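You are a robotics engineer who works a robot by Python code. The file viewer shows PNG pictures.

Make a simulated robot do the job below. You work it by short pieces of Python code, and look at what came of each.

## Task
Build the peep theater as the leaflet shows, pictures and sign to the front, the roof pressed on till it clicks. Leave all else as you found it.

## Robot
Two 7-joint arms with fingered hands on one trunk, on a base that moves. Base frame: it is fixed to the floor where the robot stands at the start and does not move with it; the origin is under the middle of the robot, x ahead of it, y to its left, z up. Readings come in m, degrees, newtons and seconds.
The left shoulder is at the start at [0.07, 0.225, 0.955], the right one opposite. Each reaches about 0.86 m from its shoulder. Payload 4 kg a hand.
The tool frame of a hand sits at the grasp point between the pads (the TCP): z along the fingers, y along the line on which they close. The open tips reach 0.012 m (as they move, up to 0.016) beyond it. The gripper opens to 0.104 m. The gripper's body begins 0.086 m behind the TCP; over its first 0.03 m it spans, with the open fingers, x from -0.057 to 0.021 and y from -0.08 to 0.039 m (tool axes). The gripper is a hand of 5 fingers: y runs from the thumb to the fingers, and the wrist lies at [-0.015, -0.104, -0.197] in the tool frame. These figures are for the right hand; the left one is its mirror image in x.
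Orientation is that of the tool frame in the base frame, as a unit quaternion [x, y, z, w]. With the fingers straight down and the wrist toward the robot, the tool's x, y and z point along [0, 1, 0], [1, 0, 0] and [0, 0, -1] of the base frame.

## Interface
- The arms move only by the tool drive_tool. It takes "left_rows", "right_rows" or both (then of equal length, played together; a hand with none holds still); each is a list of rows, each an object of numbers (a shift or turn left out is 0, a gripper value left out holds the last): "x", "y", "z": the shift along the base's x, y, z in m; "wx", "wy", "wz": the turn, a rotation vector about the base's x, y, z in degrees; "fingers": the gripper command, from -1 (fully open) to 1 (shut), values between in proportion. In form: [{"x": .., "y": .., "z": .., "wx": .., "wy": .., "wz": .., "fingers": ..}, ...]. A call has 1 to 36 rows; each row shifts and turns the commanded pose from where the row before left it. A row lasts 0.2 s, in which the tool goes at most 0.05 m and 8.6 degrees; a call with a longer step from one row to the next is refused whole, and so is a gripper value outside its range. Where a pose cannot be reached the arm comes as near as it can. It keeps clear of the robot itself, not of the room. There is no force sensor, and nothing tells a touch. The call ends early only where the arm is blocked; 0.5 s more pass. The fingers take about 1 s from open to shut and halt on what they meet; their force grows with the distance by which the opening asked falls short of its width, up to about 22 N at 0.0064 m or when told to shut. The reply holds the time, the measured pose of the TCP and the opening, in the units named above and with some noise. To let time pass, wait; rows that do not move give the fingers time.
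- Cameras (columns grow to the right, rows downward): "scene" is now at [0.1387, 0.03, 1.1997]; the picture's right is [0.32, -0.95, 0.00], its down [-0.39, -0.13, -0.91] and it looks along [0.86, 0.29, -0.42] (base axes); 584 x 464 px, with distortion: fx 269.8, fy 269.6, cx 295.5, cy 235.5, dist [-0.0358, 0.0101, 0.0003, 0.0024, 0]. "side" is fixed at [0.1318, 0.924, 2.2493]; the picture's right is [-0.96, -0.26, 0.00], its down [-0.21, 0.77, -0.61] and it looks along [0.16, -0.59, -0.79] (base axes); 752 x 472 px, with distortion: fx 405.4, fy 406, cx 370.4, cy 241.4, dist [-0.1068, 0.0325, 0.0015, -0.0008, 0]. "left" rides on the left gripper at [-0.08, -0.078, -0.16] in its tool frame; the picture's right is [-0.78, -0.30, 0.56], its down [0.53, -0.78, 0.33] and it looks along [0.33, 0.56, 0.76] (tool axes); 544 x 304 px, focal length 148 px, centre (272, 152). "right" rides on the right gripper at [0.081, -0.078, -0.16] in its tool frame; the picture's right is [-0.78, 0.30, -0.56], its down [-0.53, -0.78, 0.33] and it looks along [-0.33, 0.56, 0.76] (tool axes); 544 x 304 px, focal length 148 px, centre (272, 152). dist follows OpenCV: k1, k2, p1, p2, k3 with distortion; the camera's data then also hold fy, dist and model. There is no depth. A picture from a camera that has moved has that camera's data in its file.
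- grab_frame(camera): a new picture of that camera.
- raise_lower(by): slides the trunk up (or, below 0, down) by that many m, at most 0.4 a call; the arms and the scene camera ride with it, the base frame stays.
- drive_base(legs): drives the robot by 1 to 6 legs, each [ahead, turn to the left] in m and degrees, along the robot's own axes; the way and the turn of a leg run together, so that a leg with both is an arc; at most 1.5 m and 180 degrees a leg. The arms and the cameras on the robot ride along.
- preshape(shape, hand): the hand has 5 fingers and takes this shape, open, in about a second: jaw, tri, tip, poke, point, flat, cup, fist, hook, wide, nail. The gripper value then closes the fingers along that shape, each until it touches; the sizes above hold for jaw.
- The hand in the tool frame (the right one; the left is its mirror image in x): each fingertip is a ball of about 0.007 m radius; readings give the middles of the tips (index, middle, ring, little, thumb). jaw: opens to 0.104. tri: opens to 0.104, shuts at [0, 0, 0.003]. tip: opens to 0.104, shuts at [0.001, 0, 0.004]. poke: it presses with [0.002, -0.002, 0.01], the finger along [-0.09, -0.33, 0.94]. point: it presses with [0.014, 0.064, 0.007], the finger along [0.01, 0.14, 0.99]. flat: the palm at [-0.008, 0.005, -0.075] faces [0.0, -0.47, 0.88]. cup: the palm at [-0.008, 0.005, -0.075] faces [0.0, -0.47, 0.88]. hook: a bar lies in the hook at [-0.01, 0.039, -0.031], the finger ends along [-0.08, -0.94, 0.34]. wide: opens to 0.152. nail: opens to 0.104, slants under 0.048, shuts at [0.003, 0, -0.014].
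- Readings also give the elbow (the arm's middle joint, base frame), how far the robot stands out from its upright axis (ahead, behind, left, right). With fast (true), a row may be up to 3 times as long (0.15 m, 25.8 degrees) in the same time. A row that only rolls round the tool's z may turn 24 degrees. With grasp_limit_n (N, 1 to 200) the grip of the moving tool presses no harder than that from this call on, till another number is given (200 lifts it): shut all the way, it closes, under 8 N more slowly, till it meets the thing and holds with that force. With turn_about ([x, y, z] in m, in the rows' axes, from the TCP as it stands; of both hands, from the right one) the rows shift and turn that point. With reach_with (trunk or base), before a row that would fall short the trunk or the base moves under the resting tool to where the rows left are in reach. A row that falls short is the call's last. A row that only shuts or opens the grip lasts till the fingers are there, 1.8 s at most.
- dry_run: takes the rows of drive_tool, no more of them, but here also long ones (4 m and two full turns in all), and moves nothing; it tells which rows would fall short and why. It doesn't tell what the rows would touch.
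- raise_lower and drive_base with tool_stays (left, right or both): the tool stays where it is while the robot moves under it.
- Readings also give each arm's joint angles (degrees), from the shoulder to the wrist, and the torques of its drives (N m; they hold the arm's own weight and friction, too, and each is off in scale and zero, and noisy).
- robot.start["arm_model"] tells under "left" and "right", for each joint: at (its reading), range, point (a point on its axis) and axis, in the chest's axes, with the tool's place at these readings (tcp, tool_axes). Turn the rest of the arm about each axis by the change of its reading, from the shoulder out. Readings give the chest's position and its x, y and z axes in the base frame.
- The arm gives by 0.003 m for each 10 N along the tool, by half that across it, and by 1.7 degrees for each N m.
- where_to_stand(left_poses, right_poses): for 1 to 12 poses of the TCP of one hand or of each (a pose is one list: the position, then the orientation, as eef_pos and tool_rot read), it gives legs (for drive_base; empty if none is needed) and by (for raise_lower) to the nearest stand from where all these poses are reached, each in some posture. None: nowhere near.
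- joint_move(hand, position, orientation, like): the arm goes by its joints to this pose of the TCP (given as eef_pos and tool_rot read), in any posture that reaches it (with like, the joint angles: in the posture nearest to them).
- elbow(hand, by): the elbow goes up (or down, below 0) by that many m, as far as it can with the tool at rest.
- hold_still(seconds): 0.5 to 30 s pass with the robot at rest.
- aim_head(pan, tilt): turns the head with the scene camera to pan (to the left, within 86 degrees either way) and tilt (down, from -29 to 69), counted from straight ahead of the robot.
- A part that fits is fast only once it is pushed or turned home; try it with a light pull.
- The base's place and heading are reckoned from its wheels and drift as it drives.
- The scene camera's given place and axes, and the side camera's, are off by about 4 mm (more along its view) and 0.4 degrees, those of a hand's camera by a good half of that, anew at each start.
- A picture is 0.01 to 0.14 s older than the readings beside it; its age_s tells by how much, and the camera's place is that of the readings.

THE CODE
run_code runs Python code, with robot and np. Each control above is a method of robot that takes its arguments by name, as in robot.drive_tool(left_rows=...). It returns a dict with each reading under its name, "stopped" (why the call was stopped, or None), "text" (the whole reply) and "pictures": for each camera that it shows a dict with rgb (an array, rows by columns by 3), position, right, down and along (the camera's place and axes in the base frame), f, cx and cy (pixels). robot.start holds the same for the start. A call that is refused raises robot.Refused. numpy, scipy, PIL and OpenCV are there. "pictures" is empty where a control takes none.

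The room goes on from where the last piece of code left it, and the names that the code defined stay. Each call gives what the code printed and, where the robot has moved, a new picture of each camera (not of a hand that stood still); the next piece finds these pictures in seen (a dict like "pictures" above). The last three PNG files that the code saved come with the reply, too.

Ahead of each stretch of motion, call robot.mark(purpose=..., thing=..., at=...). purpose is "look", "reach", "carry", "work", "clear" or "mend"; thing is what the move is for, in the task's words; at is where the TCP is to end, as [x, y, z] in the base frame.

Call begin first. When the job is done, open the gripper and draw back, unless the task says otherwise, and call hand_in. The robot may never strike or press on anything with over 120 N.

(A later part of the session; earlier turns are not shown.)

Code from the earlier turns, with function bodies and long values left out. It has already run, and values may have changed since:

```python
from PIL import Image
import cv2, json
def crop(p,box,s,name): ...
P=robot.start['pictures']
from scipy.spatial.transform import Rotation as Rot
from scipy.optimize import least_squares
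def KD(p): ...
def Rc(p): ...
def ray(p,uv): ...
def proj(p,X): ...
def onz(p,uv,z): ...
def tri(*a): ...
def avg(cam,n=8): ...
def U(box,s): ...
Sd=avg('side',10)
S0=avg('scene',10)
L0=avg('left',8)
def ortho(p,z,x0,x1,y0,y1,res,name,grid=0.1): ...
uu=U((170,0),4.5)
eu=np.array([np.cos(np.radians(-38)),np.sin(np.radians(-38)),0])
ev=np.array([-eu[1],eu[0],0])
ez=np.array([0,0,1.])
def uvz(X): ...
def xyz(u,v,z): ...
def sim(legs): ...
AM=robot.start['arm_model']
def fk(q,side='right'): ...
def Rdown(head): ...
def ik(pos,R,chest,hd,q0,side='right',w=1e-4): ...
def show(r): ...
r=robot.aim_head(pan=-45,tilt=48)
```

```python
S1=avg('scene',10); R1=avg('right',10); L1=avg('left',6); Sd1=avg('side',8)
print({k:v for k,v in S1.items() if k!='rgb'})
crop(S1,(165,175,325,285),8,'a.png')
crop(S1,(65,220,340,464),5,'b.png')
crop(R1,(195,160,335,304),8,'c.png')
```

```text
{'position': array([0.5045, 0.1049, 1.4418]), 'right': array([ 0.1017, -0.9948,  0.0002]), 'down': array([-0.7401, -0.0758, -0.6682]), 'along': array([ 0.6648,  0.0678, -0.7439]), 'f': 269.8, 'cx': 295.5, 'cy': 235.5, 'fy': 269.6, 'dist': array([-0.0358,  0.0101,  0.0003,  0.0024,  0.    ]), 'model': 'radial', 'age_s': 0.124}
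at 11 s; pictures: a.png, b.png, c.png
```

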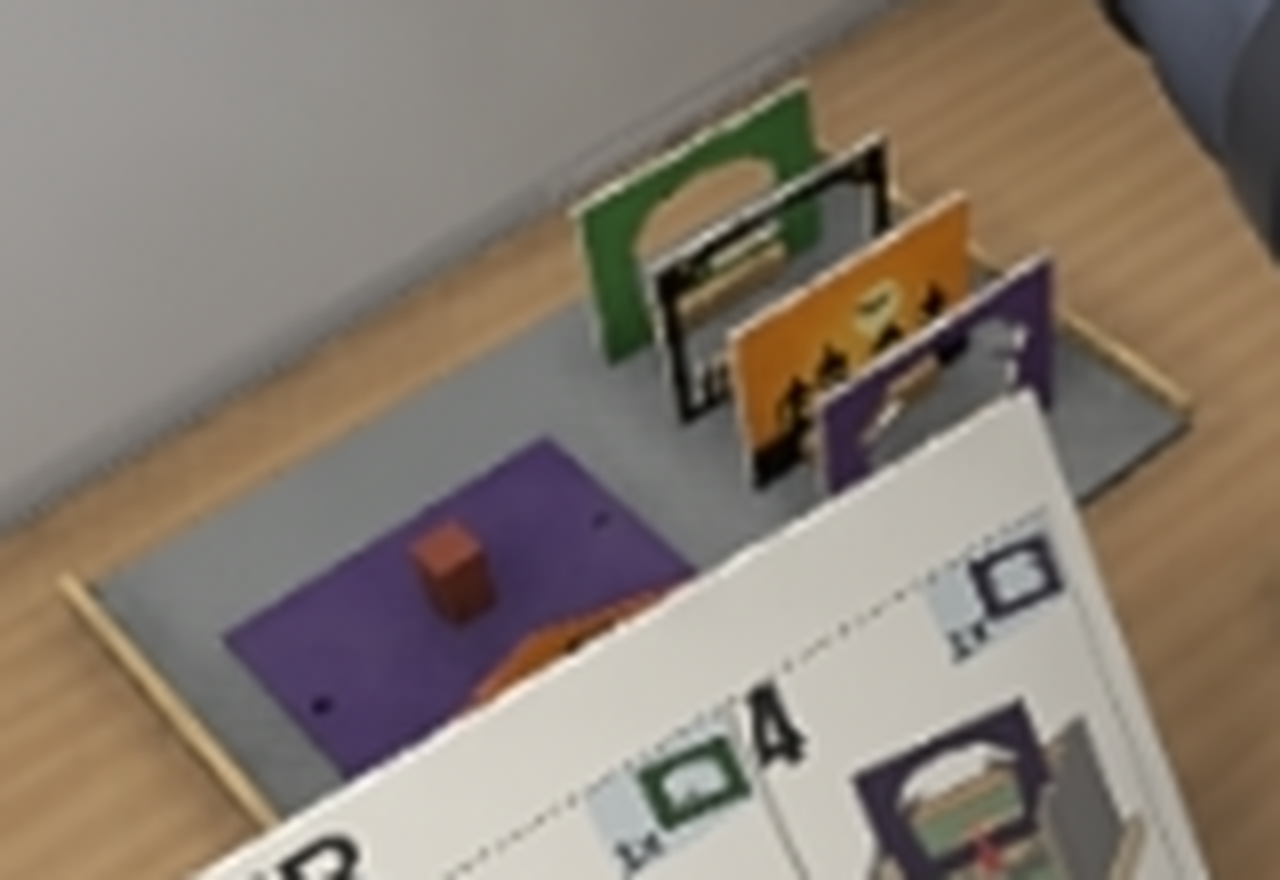

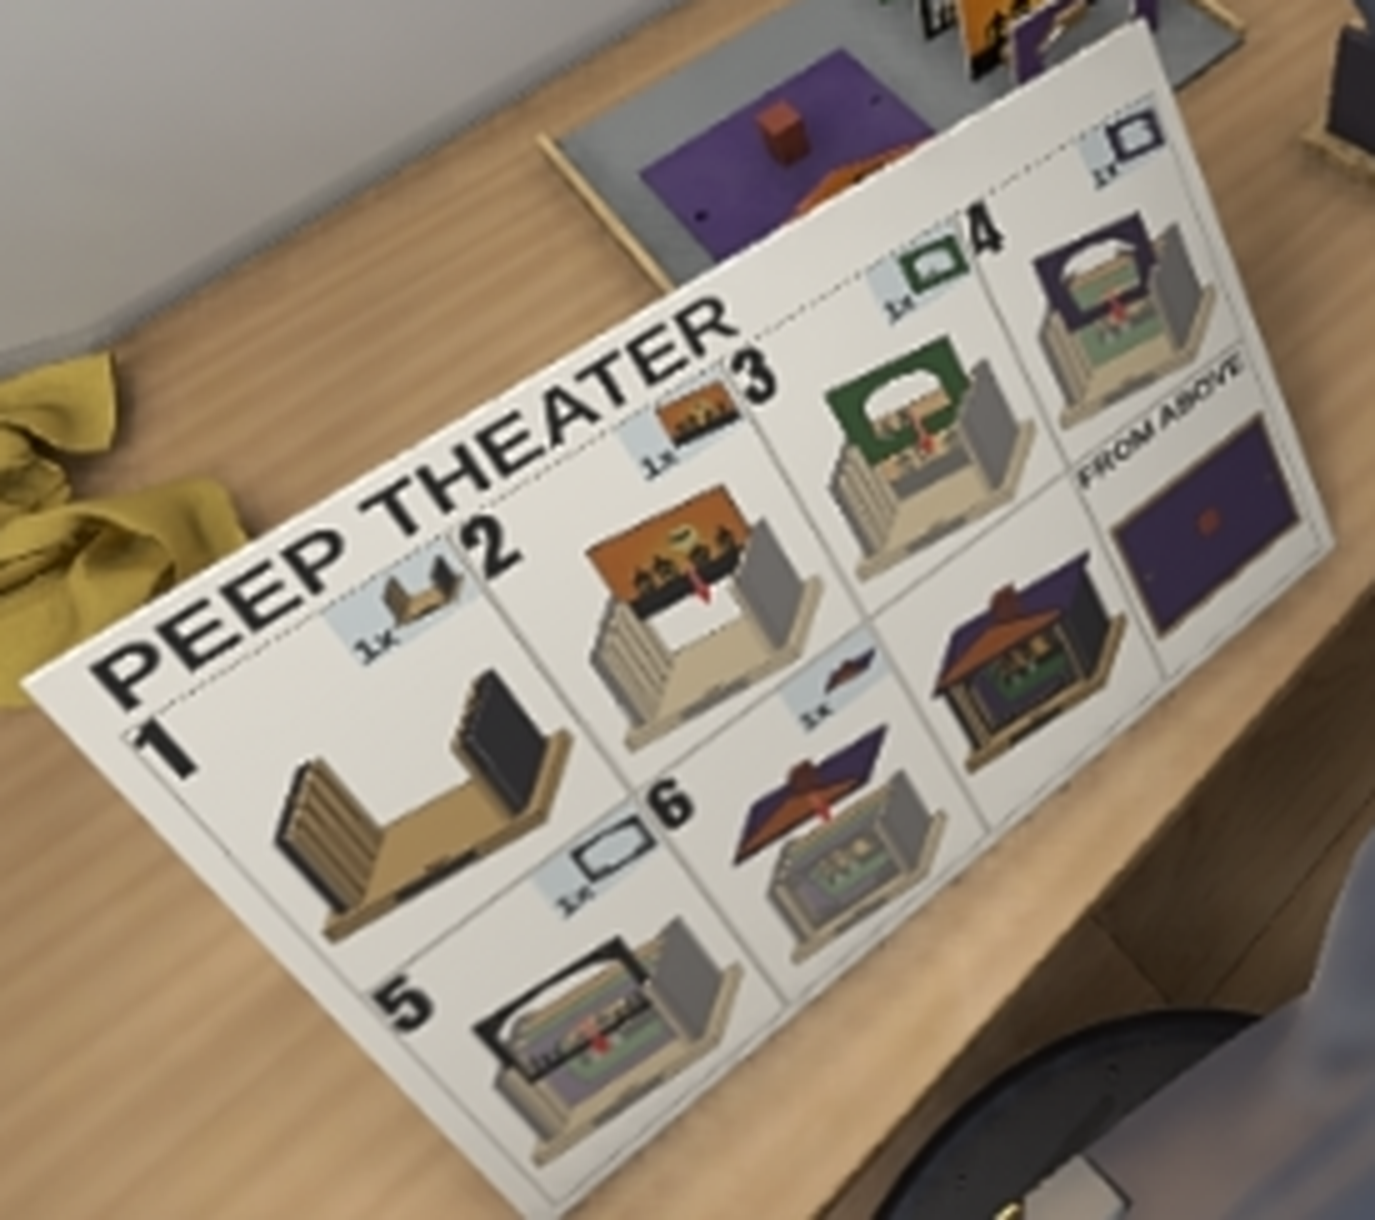

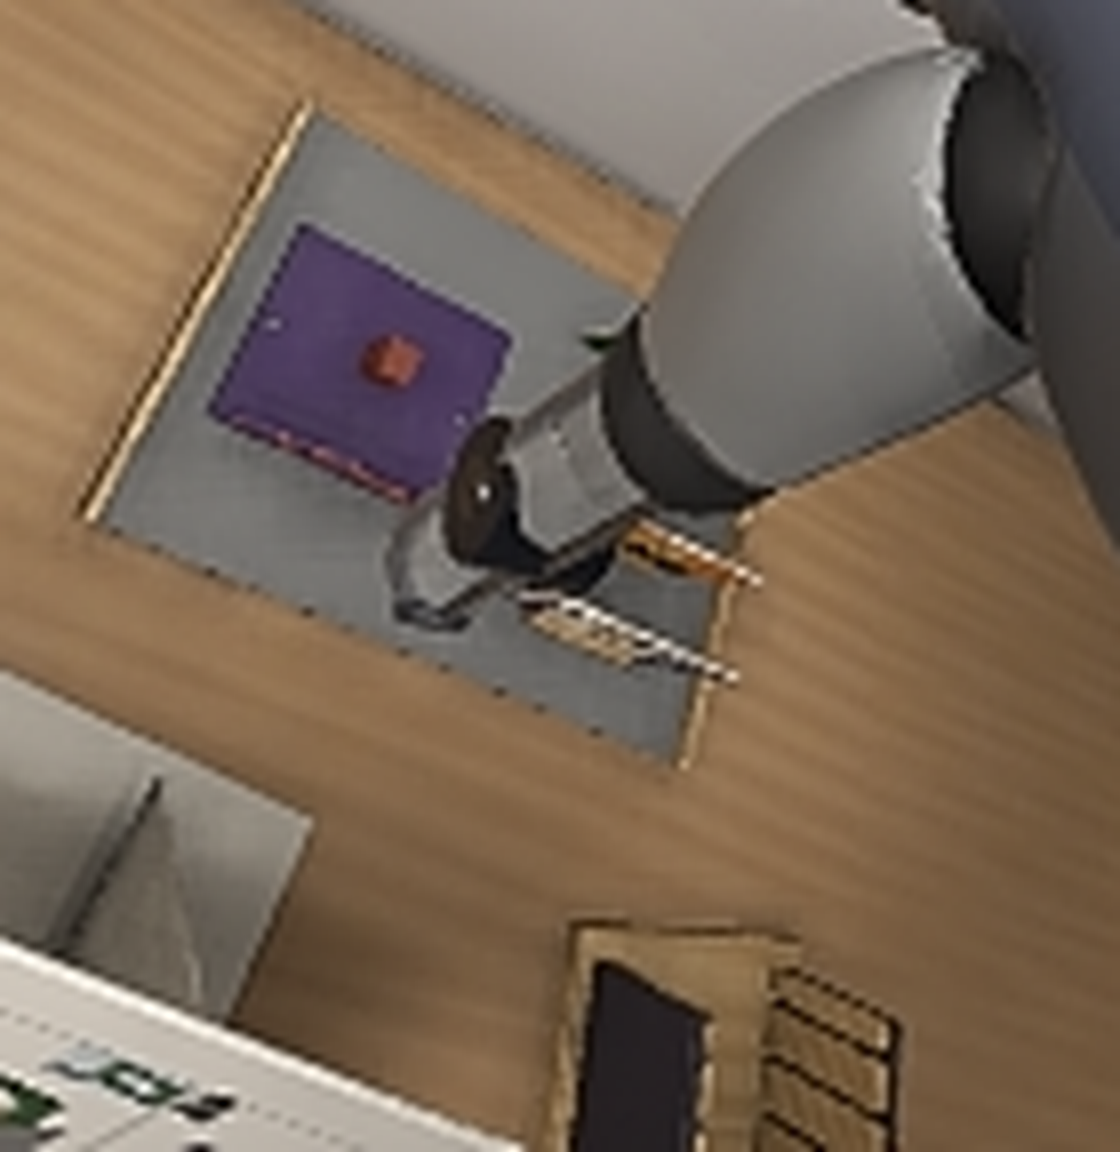

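```python
ua=U((165,175),8); uc=U((195,160),8); ub=U((130,180),6)
def T(n,*a):
    X,e=tri(*a); print(n,uvz(X),e); return X
T('orange TR',(S1,ua(963,194)),(R1,uc(762,581)))
T('purple TR',(S1,ua(1047,251)),(R1,uc(738,679)))
T('roof BL',(S1,ua(222,638)),(R1,uc(303,222)))
T('roof BR',(S1,ua(548,434)),(R1,uc(514,338)))
T('knob top',(S1,ua(447,544)),(R1,uc(402,359)))
T('hole L',(S1,ua(322,706)),(R1,uc(272,322)))
T('hole R',(S1,ua(601,520)),(R1,uc(461,419)))
T('tray BL',(S1,ua(63,578)),(R1,uc(308,103)))
T('tray FR',(S1,ua(1190,412)),(R1,uc(684,768)))
print('with side')
T('orange TR',(S1,ua(963,194)),(Sd,ub(301,467)))
T('purple TR',(S1,ua(1047,251)),(Sd,ub(367,433)))
T('black TR',(S1,ua(882,135)),(Sd,ub(236,502)))
T('green TR',(S1,ua(805,81)),(Sd,ub(166,535)))
T('roof BL',(S1,ua(222,638)),(Sd,ub(396,918)))
T('roof BR',(S1,ua(548,434)),(Sd,ub(314,748)))
T('knob top',(S1,ua(447,544)),(Sd,ub(404,770)))
for z in (0.88,0.89):
  for n,a,b in [('green',(573,214),(805,81)),('black',(648,272),(882,135)),('orange',(732,335),(963,194)),('purple',(817,403),(1047,251))]:
    A=uvz(onz(S1,ua(*a),z));B=uvz(onz(S1,ua(*b),z)); print(z,n,A,B,(A+B)/2,np.linalg.norm(A-B),np.degrees(np.arctan2(*(B-A)[[1,0]])))
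```

```text
orange TR [0.7921 0.8796 0.8773] [0.002, 0.002]
purple TR [0.7871 0.8285 0.8806] [0.0012, 0.0012]
roof BL [0.4795 0.9701 0.7947] [0.0014, 0.0014]
roof BR [0.6308 0.9631 0.798 ] [0.0015, 0.0015]
knob top [0.5547 0.9172 0.8292] [0.0009, 0.0009]
hole L [0.4872 0.9129 0.7972] [0.0009, 0.0009]
hole R [0.6142 0.907  0.8014] [0.0007, 0.0007]
tray BL [0.4494 1.0307 0.8056] [0.001, 0.001]
tray FR [0.8264 0.7823 0.7969] [0.0033, 0.0033]
with side
orange TR [0.7881 0.8773 0.8783] [0.0004, 0.0004]
purple TR [0.7847 0.8273 0.8812] [0.0002, 0.0002]
black TR [0.7889 0.9264 0.8789] [0.0019, 0.0019]
green TR [0.7919 0.977  0.8784] [0.0016, 0.0016]
roof BL [0.4753 0.9642 0.7988] [0.0022, 0.0022]
roof BR [0.6278 0.9611 0.7986] [0.0011, 0.0011]
knob top [0.5516 0.914  0.8309] [0.0016, 0.0016]
0.88 green [0.6719 0.9794 0.88  ] [0.7926 0.9766 0.88  ] [0.7322 0.978  0.88  ] 0.12078767535504362 -1.3403490400881481
0.88 black [0.6709 0.9312 0.88  ] [0.7904 0.9267 0.88  ] [0.7307 0.929  0.88  ] 0.1195875099342509 -2.145476520463901
0.88 orange [0.6706 0.8811 0.88  ] [0.7873 0.8762 0.88  ] [0.7289 0.8786 0.88  ] 0.11680734306863429 -2.407483775061236
0.88 purple [0.6688 0.8316 0.88  ] [0.786  0.8284 0.88  ] [0.7274 0.83   0.88  ] 0.11721728980983585 -1.5735949483315308
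0.89 green [0.6658 0.969  0.89  ] [0.7844 0.9662 0.89  ] [0.7251 0.9676 0.89  ] 0.1186376633337719 -1.340349040088097
0.89 black [0.6649 0.9216 0.89  ] [0.7823 0.9172 0.89  ] [0.7236 0.9194 0.89  ] 0.11745886077201824 -2.145476520463757
0.89 orange [0.6646 0.8724 0.89  ] [0.7792 0.8676 0.89  ] [0.7219 0.87   0.89  ] 0.11472818067866236 -2.4074837750612263
0.89 purple [0.6628 0.8238 0.89  ] [0.7779 0.8207 0.89  ] [0.7204 0.8222 0.89  ] 0.1151308303970584 -1.5735949483315959
at 11 s; pictures: none, as the robot has not moved
```

```python
last=r
def pose(r): return np.array(r['right_eef_pos']),Rot.from_quat(r['right_tool_rot']).as_matrix()
cmd={'p':pose(r)[0],'R':pose(r)[1],'f':-1.0}
def fing(w): return float(np.clip(1-2*w/0.104,-1,1))
def plan(wps,R1=None,f=None,step=0.04,dstep=7.0,nmin=1,fspan=(0,1),smooth=True):
    # wps: list of base-frame points; a rounded path with eased ends
    pts=np.array([cmd['p']]+[np.array(w,float) for w in wps])
    if len(pts)>2 and smooth:
        for it in range(3):
            new=[pts[0]]
            for i in range(1,len(pts)-1):
                a,b,c=pts[i-1],pts[i],pts[i+1]
                la,lc=np.linalg.norm(a-b),np.linalg.norm(c-b)
                new+= [b+(a-b)*min(0.25,0.02/max(la,1e-9)), b+(c-b)*min(0.25,0.02/max(lc,1e-9))]
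            pts=np.array(new+[pts[-1]])
    s=np.r_[0,np.cumsum(np.linalg.norm(np.diff(pts,axis=0),axis=1))]; L=s[-1]
    rv=np.zeros(3) if R1 is None else Rot.from_matrix(R1@cmd['R'].T).as_rotvec()
    n=int(max(nmin,np.ceil(1.25*L/step),np.ceil(1.25*np.degrees(np.linalg.norm(rv))/dstep)))
    t=np.arange(n+1)/n; e=0.5*t+0.5*(3*t**2-2*t**3)
    P_=np.stack([np.interp(e*L,s,pts[:,k]) for k in range(3)],1) if L>1e-9 else np.repeat(pts[:1],n+1,0)
    rows=[]
    for i in range(n):
        d=P_[i+1]-P_[i]; w=np.degrees(rv)*(e[i+1]-e[i])
        row=dict(x=float(d[0]),y=float(d[1]),z=float(d[2]),wx=float(w[0]),wy=float(w[1]),wz=float(w[2]))
        if f is not None:
            a=np.clip((t[i+1]-fspan[0])/(fspan[1]-fspan[0]),0,1); row['fingers']=float(cmd['f']+(f-cmd['f'])*a)
        rows.append(row)
    return rows
def run(rows,**k):
    global last
    r=robot.drive_tool(right_rows=rows,**k); last=r
    for row in rows:
        cmd['p']=cmd['p']+np.array([row.get(a,0) for a in 'xyz'])
        cmd['R']=Rot.from_rotvec(np.radians([row.get(a,0) for a in ('wx','wy','wz')])).as_matrix()@cmd['R']
        cmd['f']=row.get('fingers',cmd['f'])
    p,R=pose(r)
    show(r); print('cmd uvz',uvz(cmd['p']),'err mm',(uvz(p-cmd['p'])*1000).round(1),'deg',np.degrees(Rot.from_matrix(R@cmd['R'].T).as_rotvec()).round(2))
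    print('tips',r['right_fingertips'])
    if r['stopped']: print(r['text'][:600]); cmd['p'],cmd['R']=p,R
    return r
tgt=xyz(0.729,0.879,0.945)
rows=plan([xyz(0.68,0.86,1.10),tgt],Rdown(50),f=fing(0.034),fspan=(0,0.8))
print(len(rows)); print(robot.dry_run(right_rows=rows)['text'])
```

```text
17
every row is in reach
right fingertips at the last pose, as now bent (base frame): [[1.147, 0.292, 0.941], [1.16, 0.282, 0.94], [1.173, 0.271, 0.944], [1.183, 0.26, 0.963], [1.076, 0.199, 0.942]]
at 11 s; pictures: scene, side
```

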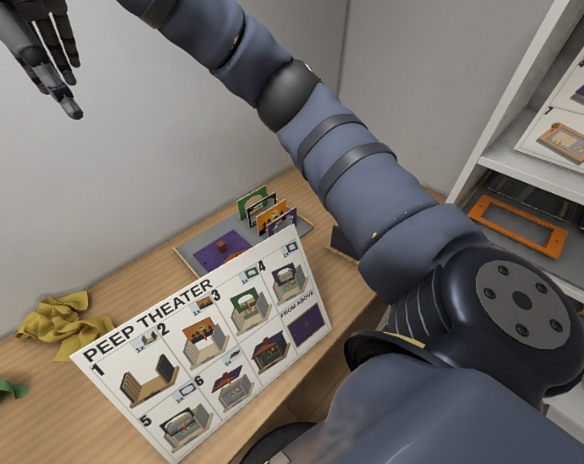

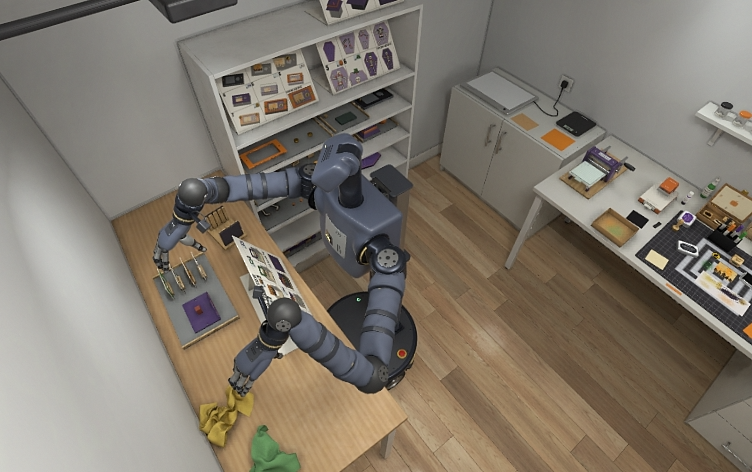

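```python
robot.mark(purpose='reach',thing='orange picture card',at=xyz(0.729,0.879,0.878).tolist())
r=robot.preshape(shape='tri',hand='right'); print(r['right_fingertips'],r['right_gripper_width'])
r=run(plan([xyz(0.715,0.872,1.03)],Rdown(50),f=fing(0.034),fspan=(0,0.9)))
R2=avg('right',8); S2=avg('scene',8)
crop(R2,(150,100,400,304),5,'a.png')
```

```text
[[0.0084, 0.0577, 0.0031], [-0.0092, 0.0587, 0.0034], [-0.0246, -0.0068, -0.0514], [-0.036, -0.0088, -0.0546], [0.0, -0.0589, 0.002]] 0.1023
stopped None t 14.9
R pos [1.0994, 0.2452, 1.0287] uvz [0.7154 0.8701 1.0287] rot [0.343, 0.939, -0.001, -0.001] w 0.0365
q [67.9, 70.5, -62.8, 93.0, 68.9, -62.4, 24.0] elbow uvz [0.8079 0.4674 1.1911] chest [0.394, 0.058, 1.2316] base [0.3929, 0.0562, 50.6]
cmd uvz [0.715 0.872 1.03 ] err mm [ 0.4 -1.9 -1.3] deg [-0.07  0.15 -0.13]
tips [[0.0081, 0.0234, 0.0039], [-0.0086, 0.0243, 0.0026], [-0.0251, -0.007, -0.0558], [-0.0364, -0.0083, -0.0629], [0.0, -0.0246, 0.0024]]
at 15 s; pictures: scene, right, side, a.png
```

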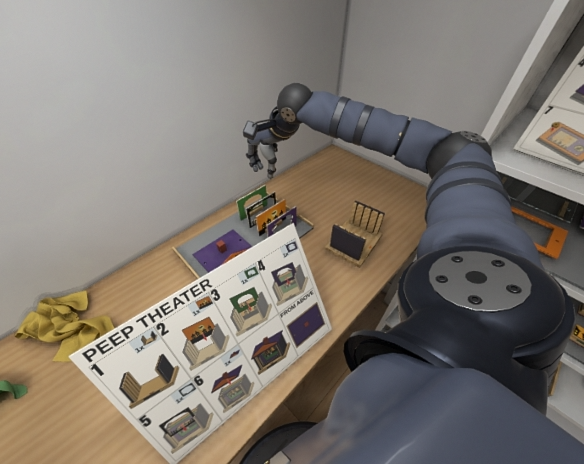

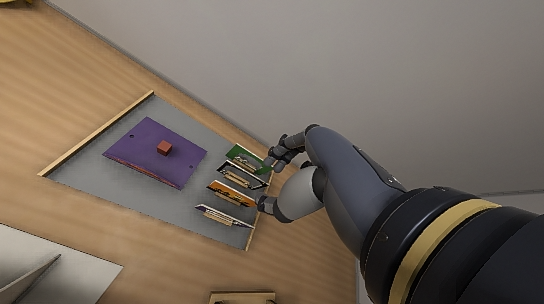

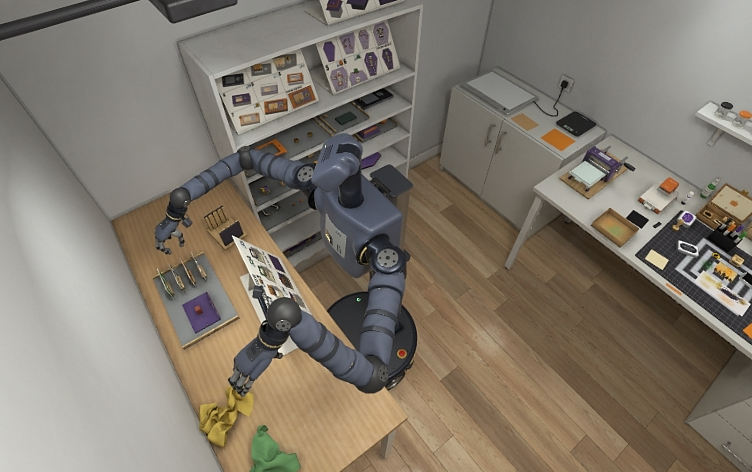

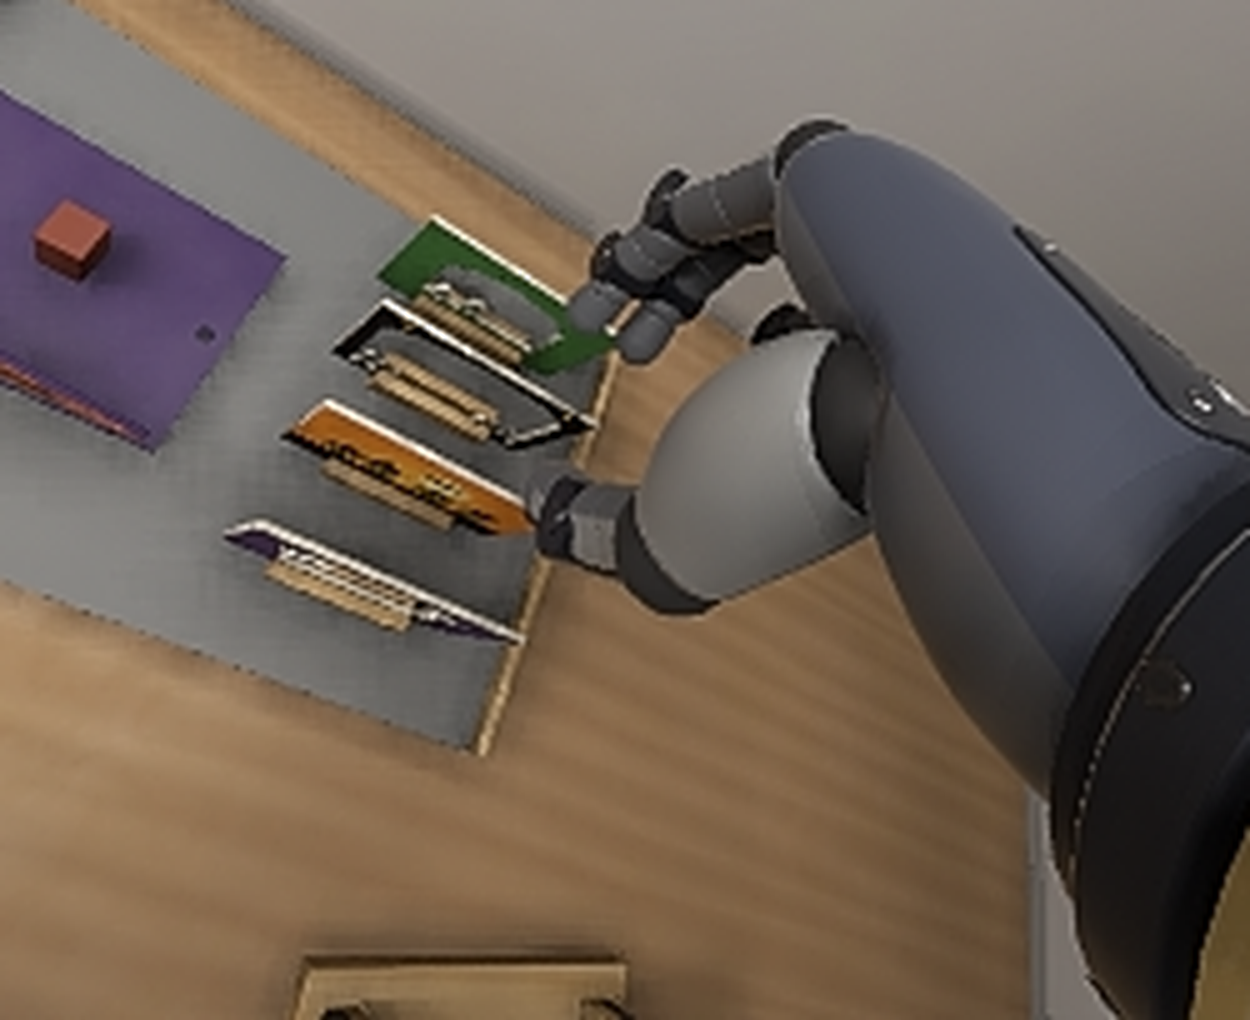

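```python
def cropg(p,box,s,name,marks=None,lines=None,tick=10):
    im=np.array(Image.fromarray(p['rgb']).crop(box).resize((int((box[2]-box[0])*s),int((box[3]-box[1])*s)),Image.BICUBIC))
    f=lambda q:(int(round((q[0]-box[0]+.5)*s-.5)),int(round((q[1]-box[1]+.5)*s-.5)))
    if lines is not None:
        for a,b in lines:
            q=proj(p,np.linspace(a,b,6))
            for i in range(5): cv2.line(im,f(q[i]),f(q[i+1]),(0,255,255),1,cv2.LINE_AA)
    if marks is not None:
        for q in proj(p,marks): cv2.circle(im,f(q),3,(255,0,0),-1)
    Image.fromarray(im).save(name)
cropg(R2,(188,136,288,236),12,'a.png')
cropg(S2,(228,178,308,248),14,'b.png')
cropg(S2,(316,192,396,272),14,'c.png')
```

```text
at 15 s; pictures: a.png, b.png, c.png
```

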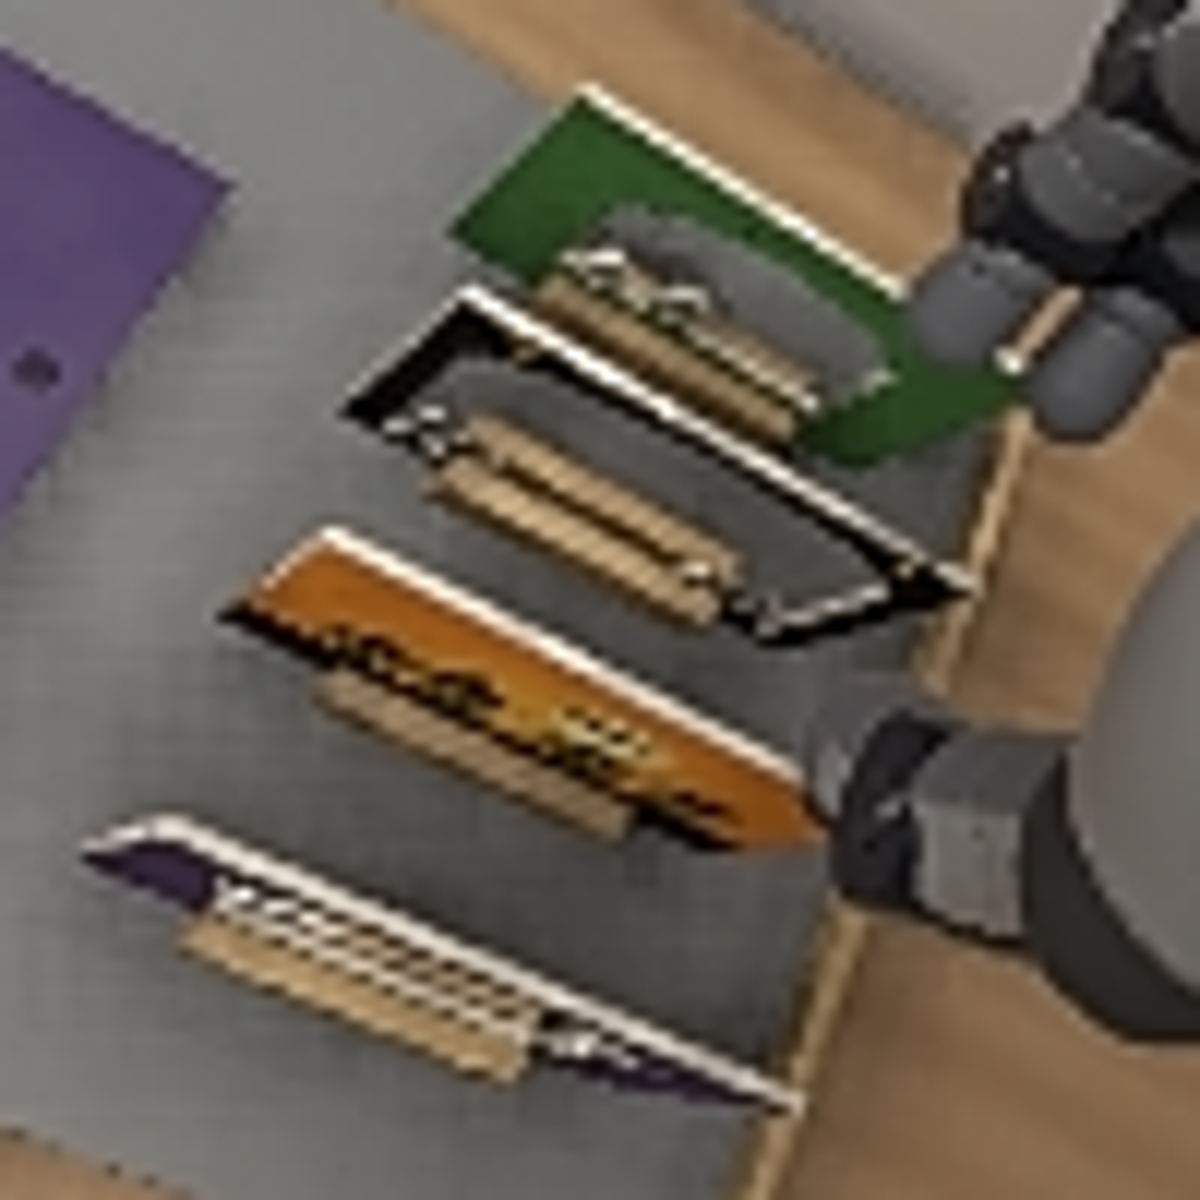

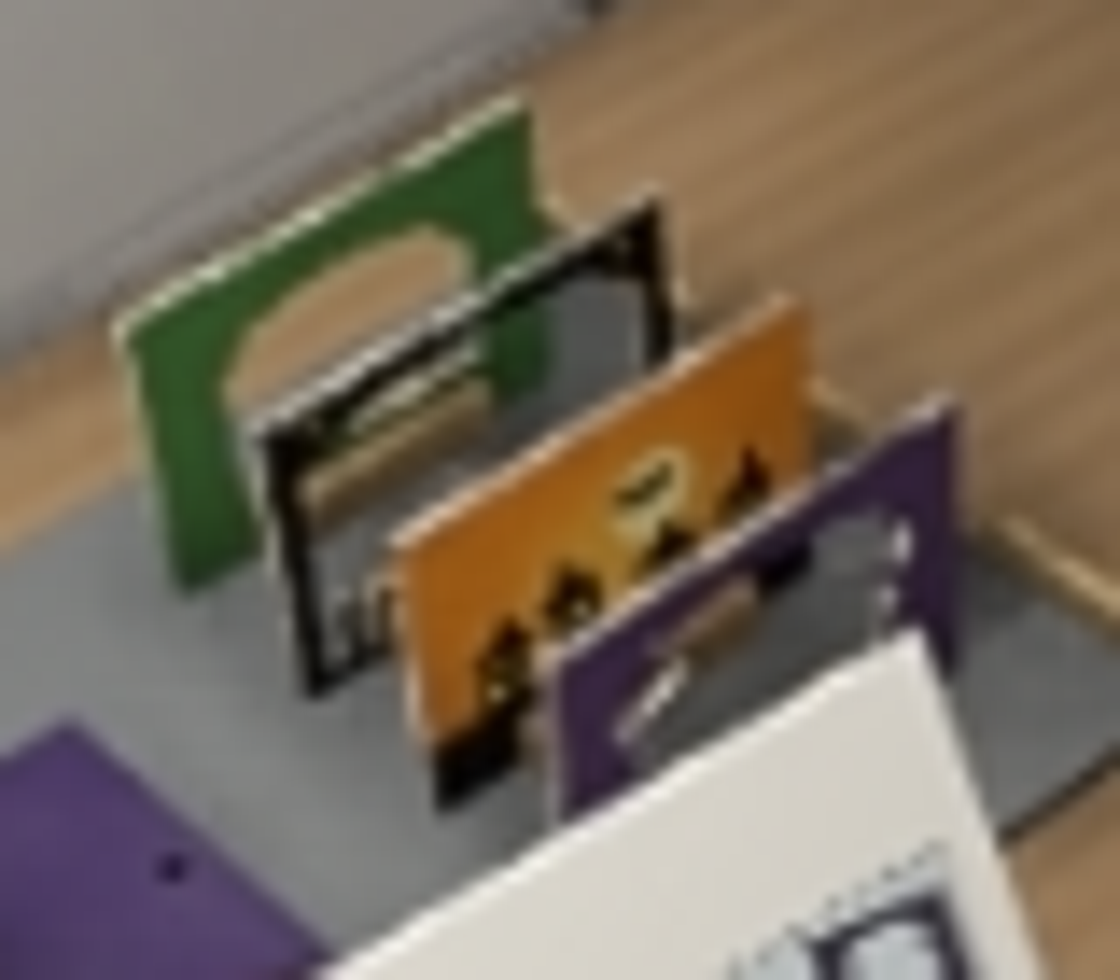

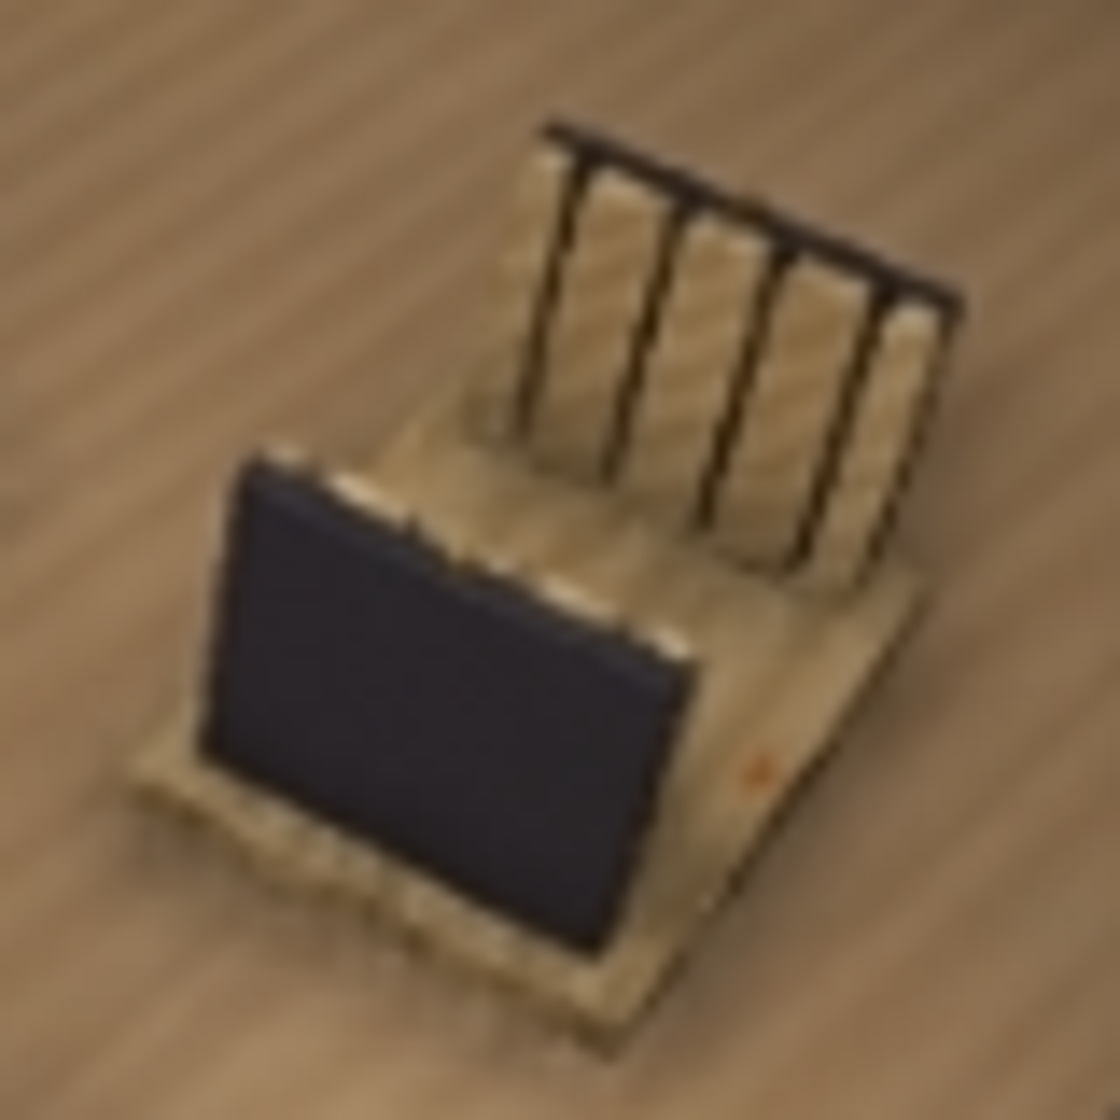

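```python
ua=U((188,136),12); ub=U((228,178),14); uc=U((316,192),14)
obs={'gTL':(ua(583,90),ub(115,335)),'gTR':(ua(1025,368),ub(522,98)),'gBL':(ua(448,235),ub(183,597)),
'kTL':(ua(465,292),ub(247,432)),'kTR':(ua(978,588),ub(657,188)),'kBL':(ua(337,412),ub(310,700)),
'oTL':(ua(322,532),ub(392,542)),'oBL':(ua(215,617),ub(440,815)),'pTL':(ua(158,822),ub(540,660)),'pTR':(ua(805,1105),ub(948,395))}
for n,(a,b) in obs.items(): T(n,(R2,a),(S2,b))
for z in (0.885,0.89):
    print(z)
    for n,q in [('RB',(545,128)),('RF',(962,303)),('s1',(587,160)),('s2',(688,203)),('s3',(788,248)),('s4',(887,292)),('pegR',(755,207)),('LB',(250,462)),('LF',(692,672)),('pegL',(457,563))]: print(n,uvz(onz(S2,uc(*q),z)))
```

```text
gTL [0.6782 0.9894 0.8682] [0.0021, 0.0021]
gTR [0.7905 0.9773 0.8805] [0.0011, 0.0011]
gBL [0.678  0.9835 0.7875] [0.0019, 0.0019]
kTL [0.6749 0.9351 0.8747] [0.0024, 0.0024]
kTR [0.7931 0.9286 0.8796] [0.0018, 0.0018]
kBL [0.6752 0.9315 0.791 ] [0.0014, 0.0014]
oTL [0.6725 0.883  0.8776] [0.0018, 0.0018]
oBL [0.6736 0.8823 0.7895] [0.0016, 0.0016]
pTL [0.6709 0.8332 0.8783] [0.0021, 0.0021]
pTR [0.7895 0.8292 0.8793] [0.0027, 0.0027]
0.885
RB [0.9277 0.7075 0.885 ]
RF [0.9429 0.6095 0.885 ]
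s1 [0.9252 0.6944 0.885 ]
s2 [0.9288 0.6701 0.885 ]
s3 [0.9317 0.6461 0.885 ]
s4 [0.9346 0.623  0.885 ]
pegR [0.938  0.6587 0.885 ]
LB [0.7995 0.6899 0.885 ]
LF [0.8144 0.5917 0.885 ]
pegL [0.806  0.6423 0.885 ]
0.89
RB [0.9223 0.7047 0.89  ]
RF [0.9374 0.6076 0.89  ]
s1 [0.9199 0.6917 0.89  ]
s2 [0.9235 0.6676 0.89  ]
s3 [0.9263 0.6438 0.89  ]
s4 [0.9292 0.6209 0.89  ]
pegR [0.9325 0.6563 0.89  ]
LB [0.7953 0.6872 0.89  ]
LF [0.81   0.5899 0.89  ]
pegL [0.8018 0.64   0.89  ]
at 15 s; pictures: none, as the robot has not moved
```

```python
def state():
    # averaged pose readings with the hand-camera picture
    ps=[];P_=[];Q=[];tips=[]
    for i in range(10):
        r=robot.grab_frame(camera='right'); ps.append(r['pictures']['right'])
        if 'right_eef_pos' in r: P_.append(r['right_eef_pos']); Q.append(r['right_tool_rot']); tips.append(r['right_fingertips'])
    p=dict(ps[-1]); p['rgb']=np.clip(np.mean([q['rgb'].astype(float) for q in ps],0)+.5,0,255).astype(np.uint8)
    for k in ('position','right','down','along'): p[k]=np.mean([q[k] for q in ps],0)
    p['sd']=np.std([q['position'] for q in ps],0)
    if not P_: P_=[last['right_eef_pos']];Q=[last['right_tool_rot']];tips=[last['right_fingertips']]
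    p['tp']=np.mean(P_,0); p['tR']=Rot.from_quat(Q).mean().as_matrix(); p['tips']=np.mean(tips,0); p['n']=len(P_); p['tsd']=np.std(P_,0)
    return p
R2=state()
r=run(plan([xyz(0.731,0.881,0.95),xyz(0.731,0.881,0.905)],Rdown(50)))
R3=state(); print(R3['n'],R3['sd'],R3['tsd'],uvz(R3['tp']),R3['tips'])
print((R3['position']-R3['tp'])@R3['tR'], Rc(R3)@R3['tR'])
tips=R3['tp']+R3['tips']@R3['tR'].T
cropg(R3,(190,95,340,265),7,'a.png',marks=tips[[0,1,4]])
```

```text
stopped None t 16.1
R pos [1.1166, 0.2459, 0.9026] uvz [0.7285 0.8812 0.9026] rot [0.343, 0.939, -0.001, -0.001] w 0.0366
q [57.8, 66.4, -68.9, 83.8, 64.4, -45.3, 23.8] elbow uvz [0.7999 0.4771 1.1564] chest [0.3942, 0.0586, 1.2324] base [0.3929, 0.0562, 50.6]
cmd uvz [0.731 0.881 0.905] err mm [-2.5  0.2 -2.4] deg [-0.07  0.15 -0.13]
tips [[0.0078, 0.0251, 0.0039], [-0.0086, 0.0243, 0.0026], [-0.0251, -0.007, -0.0558], [-0.0364, -0.0083, -0.0629], [0.0, -0.0246, 0.0024]]
1 [0. 0. 0.] [0. 0. 0.] [0.7285 0.8812 0.9026] [[ 0.0078  0.0251  0.0039]
 [-0.0086  0.0243  0.0026]
 [-0.0251 -0.007  -0.0558]
 [-0.0364 -0.0083 -0.0629]
 [ 0.     -0.0246  0.0024]]
[ 0.0801 -0.0773 -0.1609] [[-0.7759  0.2964 -0.5569]
 [-0.5349 -0.777   0.3319]
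 [-0.3343  0.5554  0.7614]]
at 16 s; pictures: scene, right, side, a.png
```

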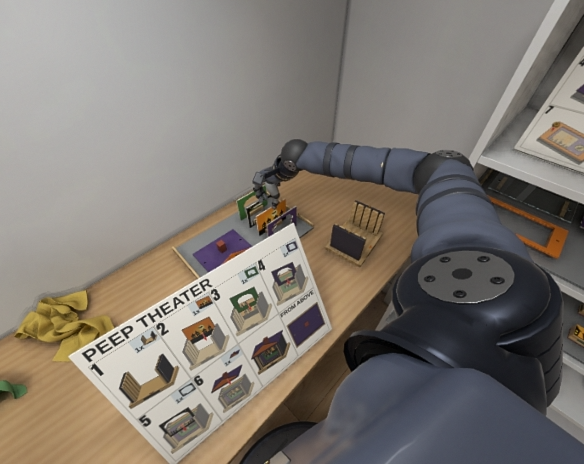

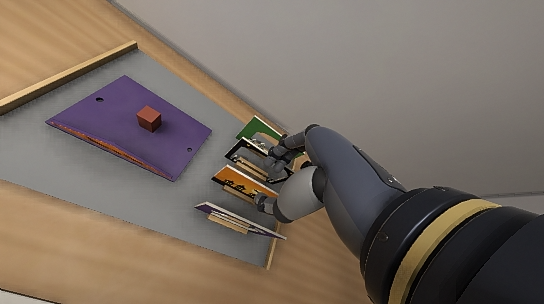

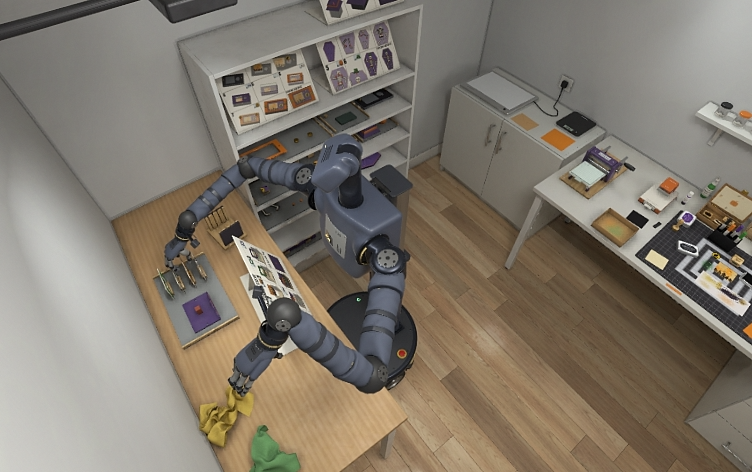

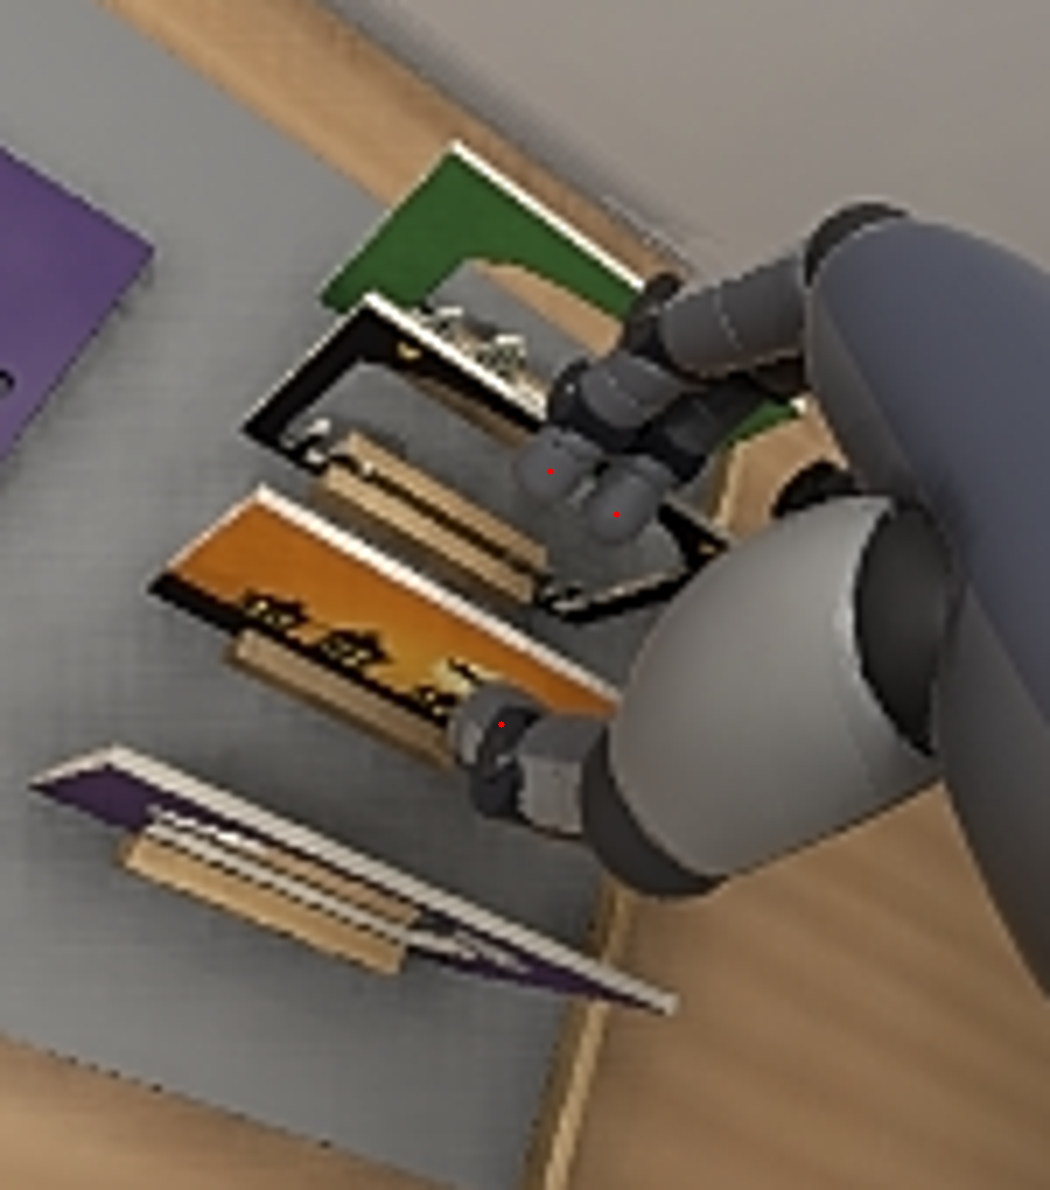

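```python
CAMT=np.array([0.0808,-0.0777,-0.1602]); CR=Rc(R3)@R3['tR']
CR=Rc(P['right'])@Rot.from_quat(robot.start['right_tool_rot']).as_matrix()
print(CR)
def toolpose(p):
    R=Rc(p).T@CR; return p['position']-R@CAMT,R
print(uvz(toolpose(R3)[0]),uvz(toolpose(R2)[0]))
u3=U((190,95),7)
o3={'gTL':u3(455,145),'gBL':u3(320,298),'kTL':u3(368,296),'kBL':u3(243,431),'oTL':u3(260,491),'oBL':u3(148,590),'pTL':u3(112,753),'pTR':u3(680,1003)}
for n in o3:
    T(n+' RR',(R2,obs[n][0]),(R3,o3[n])); T(n+' RS',(R3,o3[n]),(S2,obs[n][1]))
cropg(R3,(35,65,225,195),7,'a.png')
cropg(R2,(95,108,215,198),11,'b.png')
```

```text
[[-0.7762  0.296  -0.5567]
 [-0.5344 -0.7774  0.3318]
 [-0.3346  0.555   0.7616]]
[0.7292 0.8816 0.9033] [0.715  0.8708 1.028 ]
gTL RR [0.6782 0.9792 0.8821] [0.0007, 0.0007]
gTL RS [0.6832 1.0018 0.8582] [0.0, 0.0]
gBL RR [0.6786 0.9778 0.7968] [0.0004, 0.0004]
gBL RS [0.6803 0.9888 0.7817] [0.0014, 0.0014]
kTL RR [0.6762 0.9302 0.8819] [0.0006, 0.0006]
kTL RS [0.6785 0.9421 0.8671] [0.0019, 0.0019]
kBL RR [0.6767 0.9284 0.7971] [0.0011, 0.0011]
kBL RS [0.678  0.9351 0.7858] [0.0019, 0.0019]
oTL RR [0.6734 0.8789 0.888 ] [0.001, 0.001]
oTL RS [0.6753 0.8864 0.873 ] [0.0022, 0.0022]
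oBL RR [0.675  0.8794 0.798 ] [0.001, 0.001]
oBL RS [0.6756 0.884  0.7864] [0.0023, 0.0023]
pTL RR [0.6674 0.8268 0.9206] [0.0004, 0.0004]
pTL RS [0.672  0.8338 0.8772] [0.0027, 0.0027]
pTR RR [0.7886 0.8279 0.8864] [0.0003, 0.0003]
pTR RS [0.7877 0.8283 0.8826] [0.0031, 0.0031]
at 16 s; pictures: a.png, b.png
```

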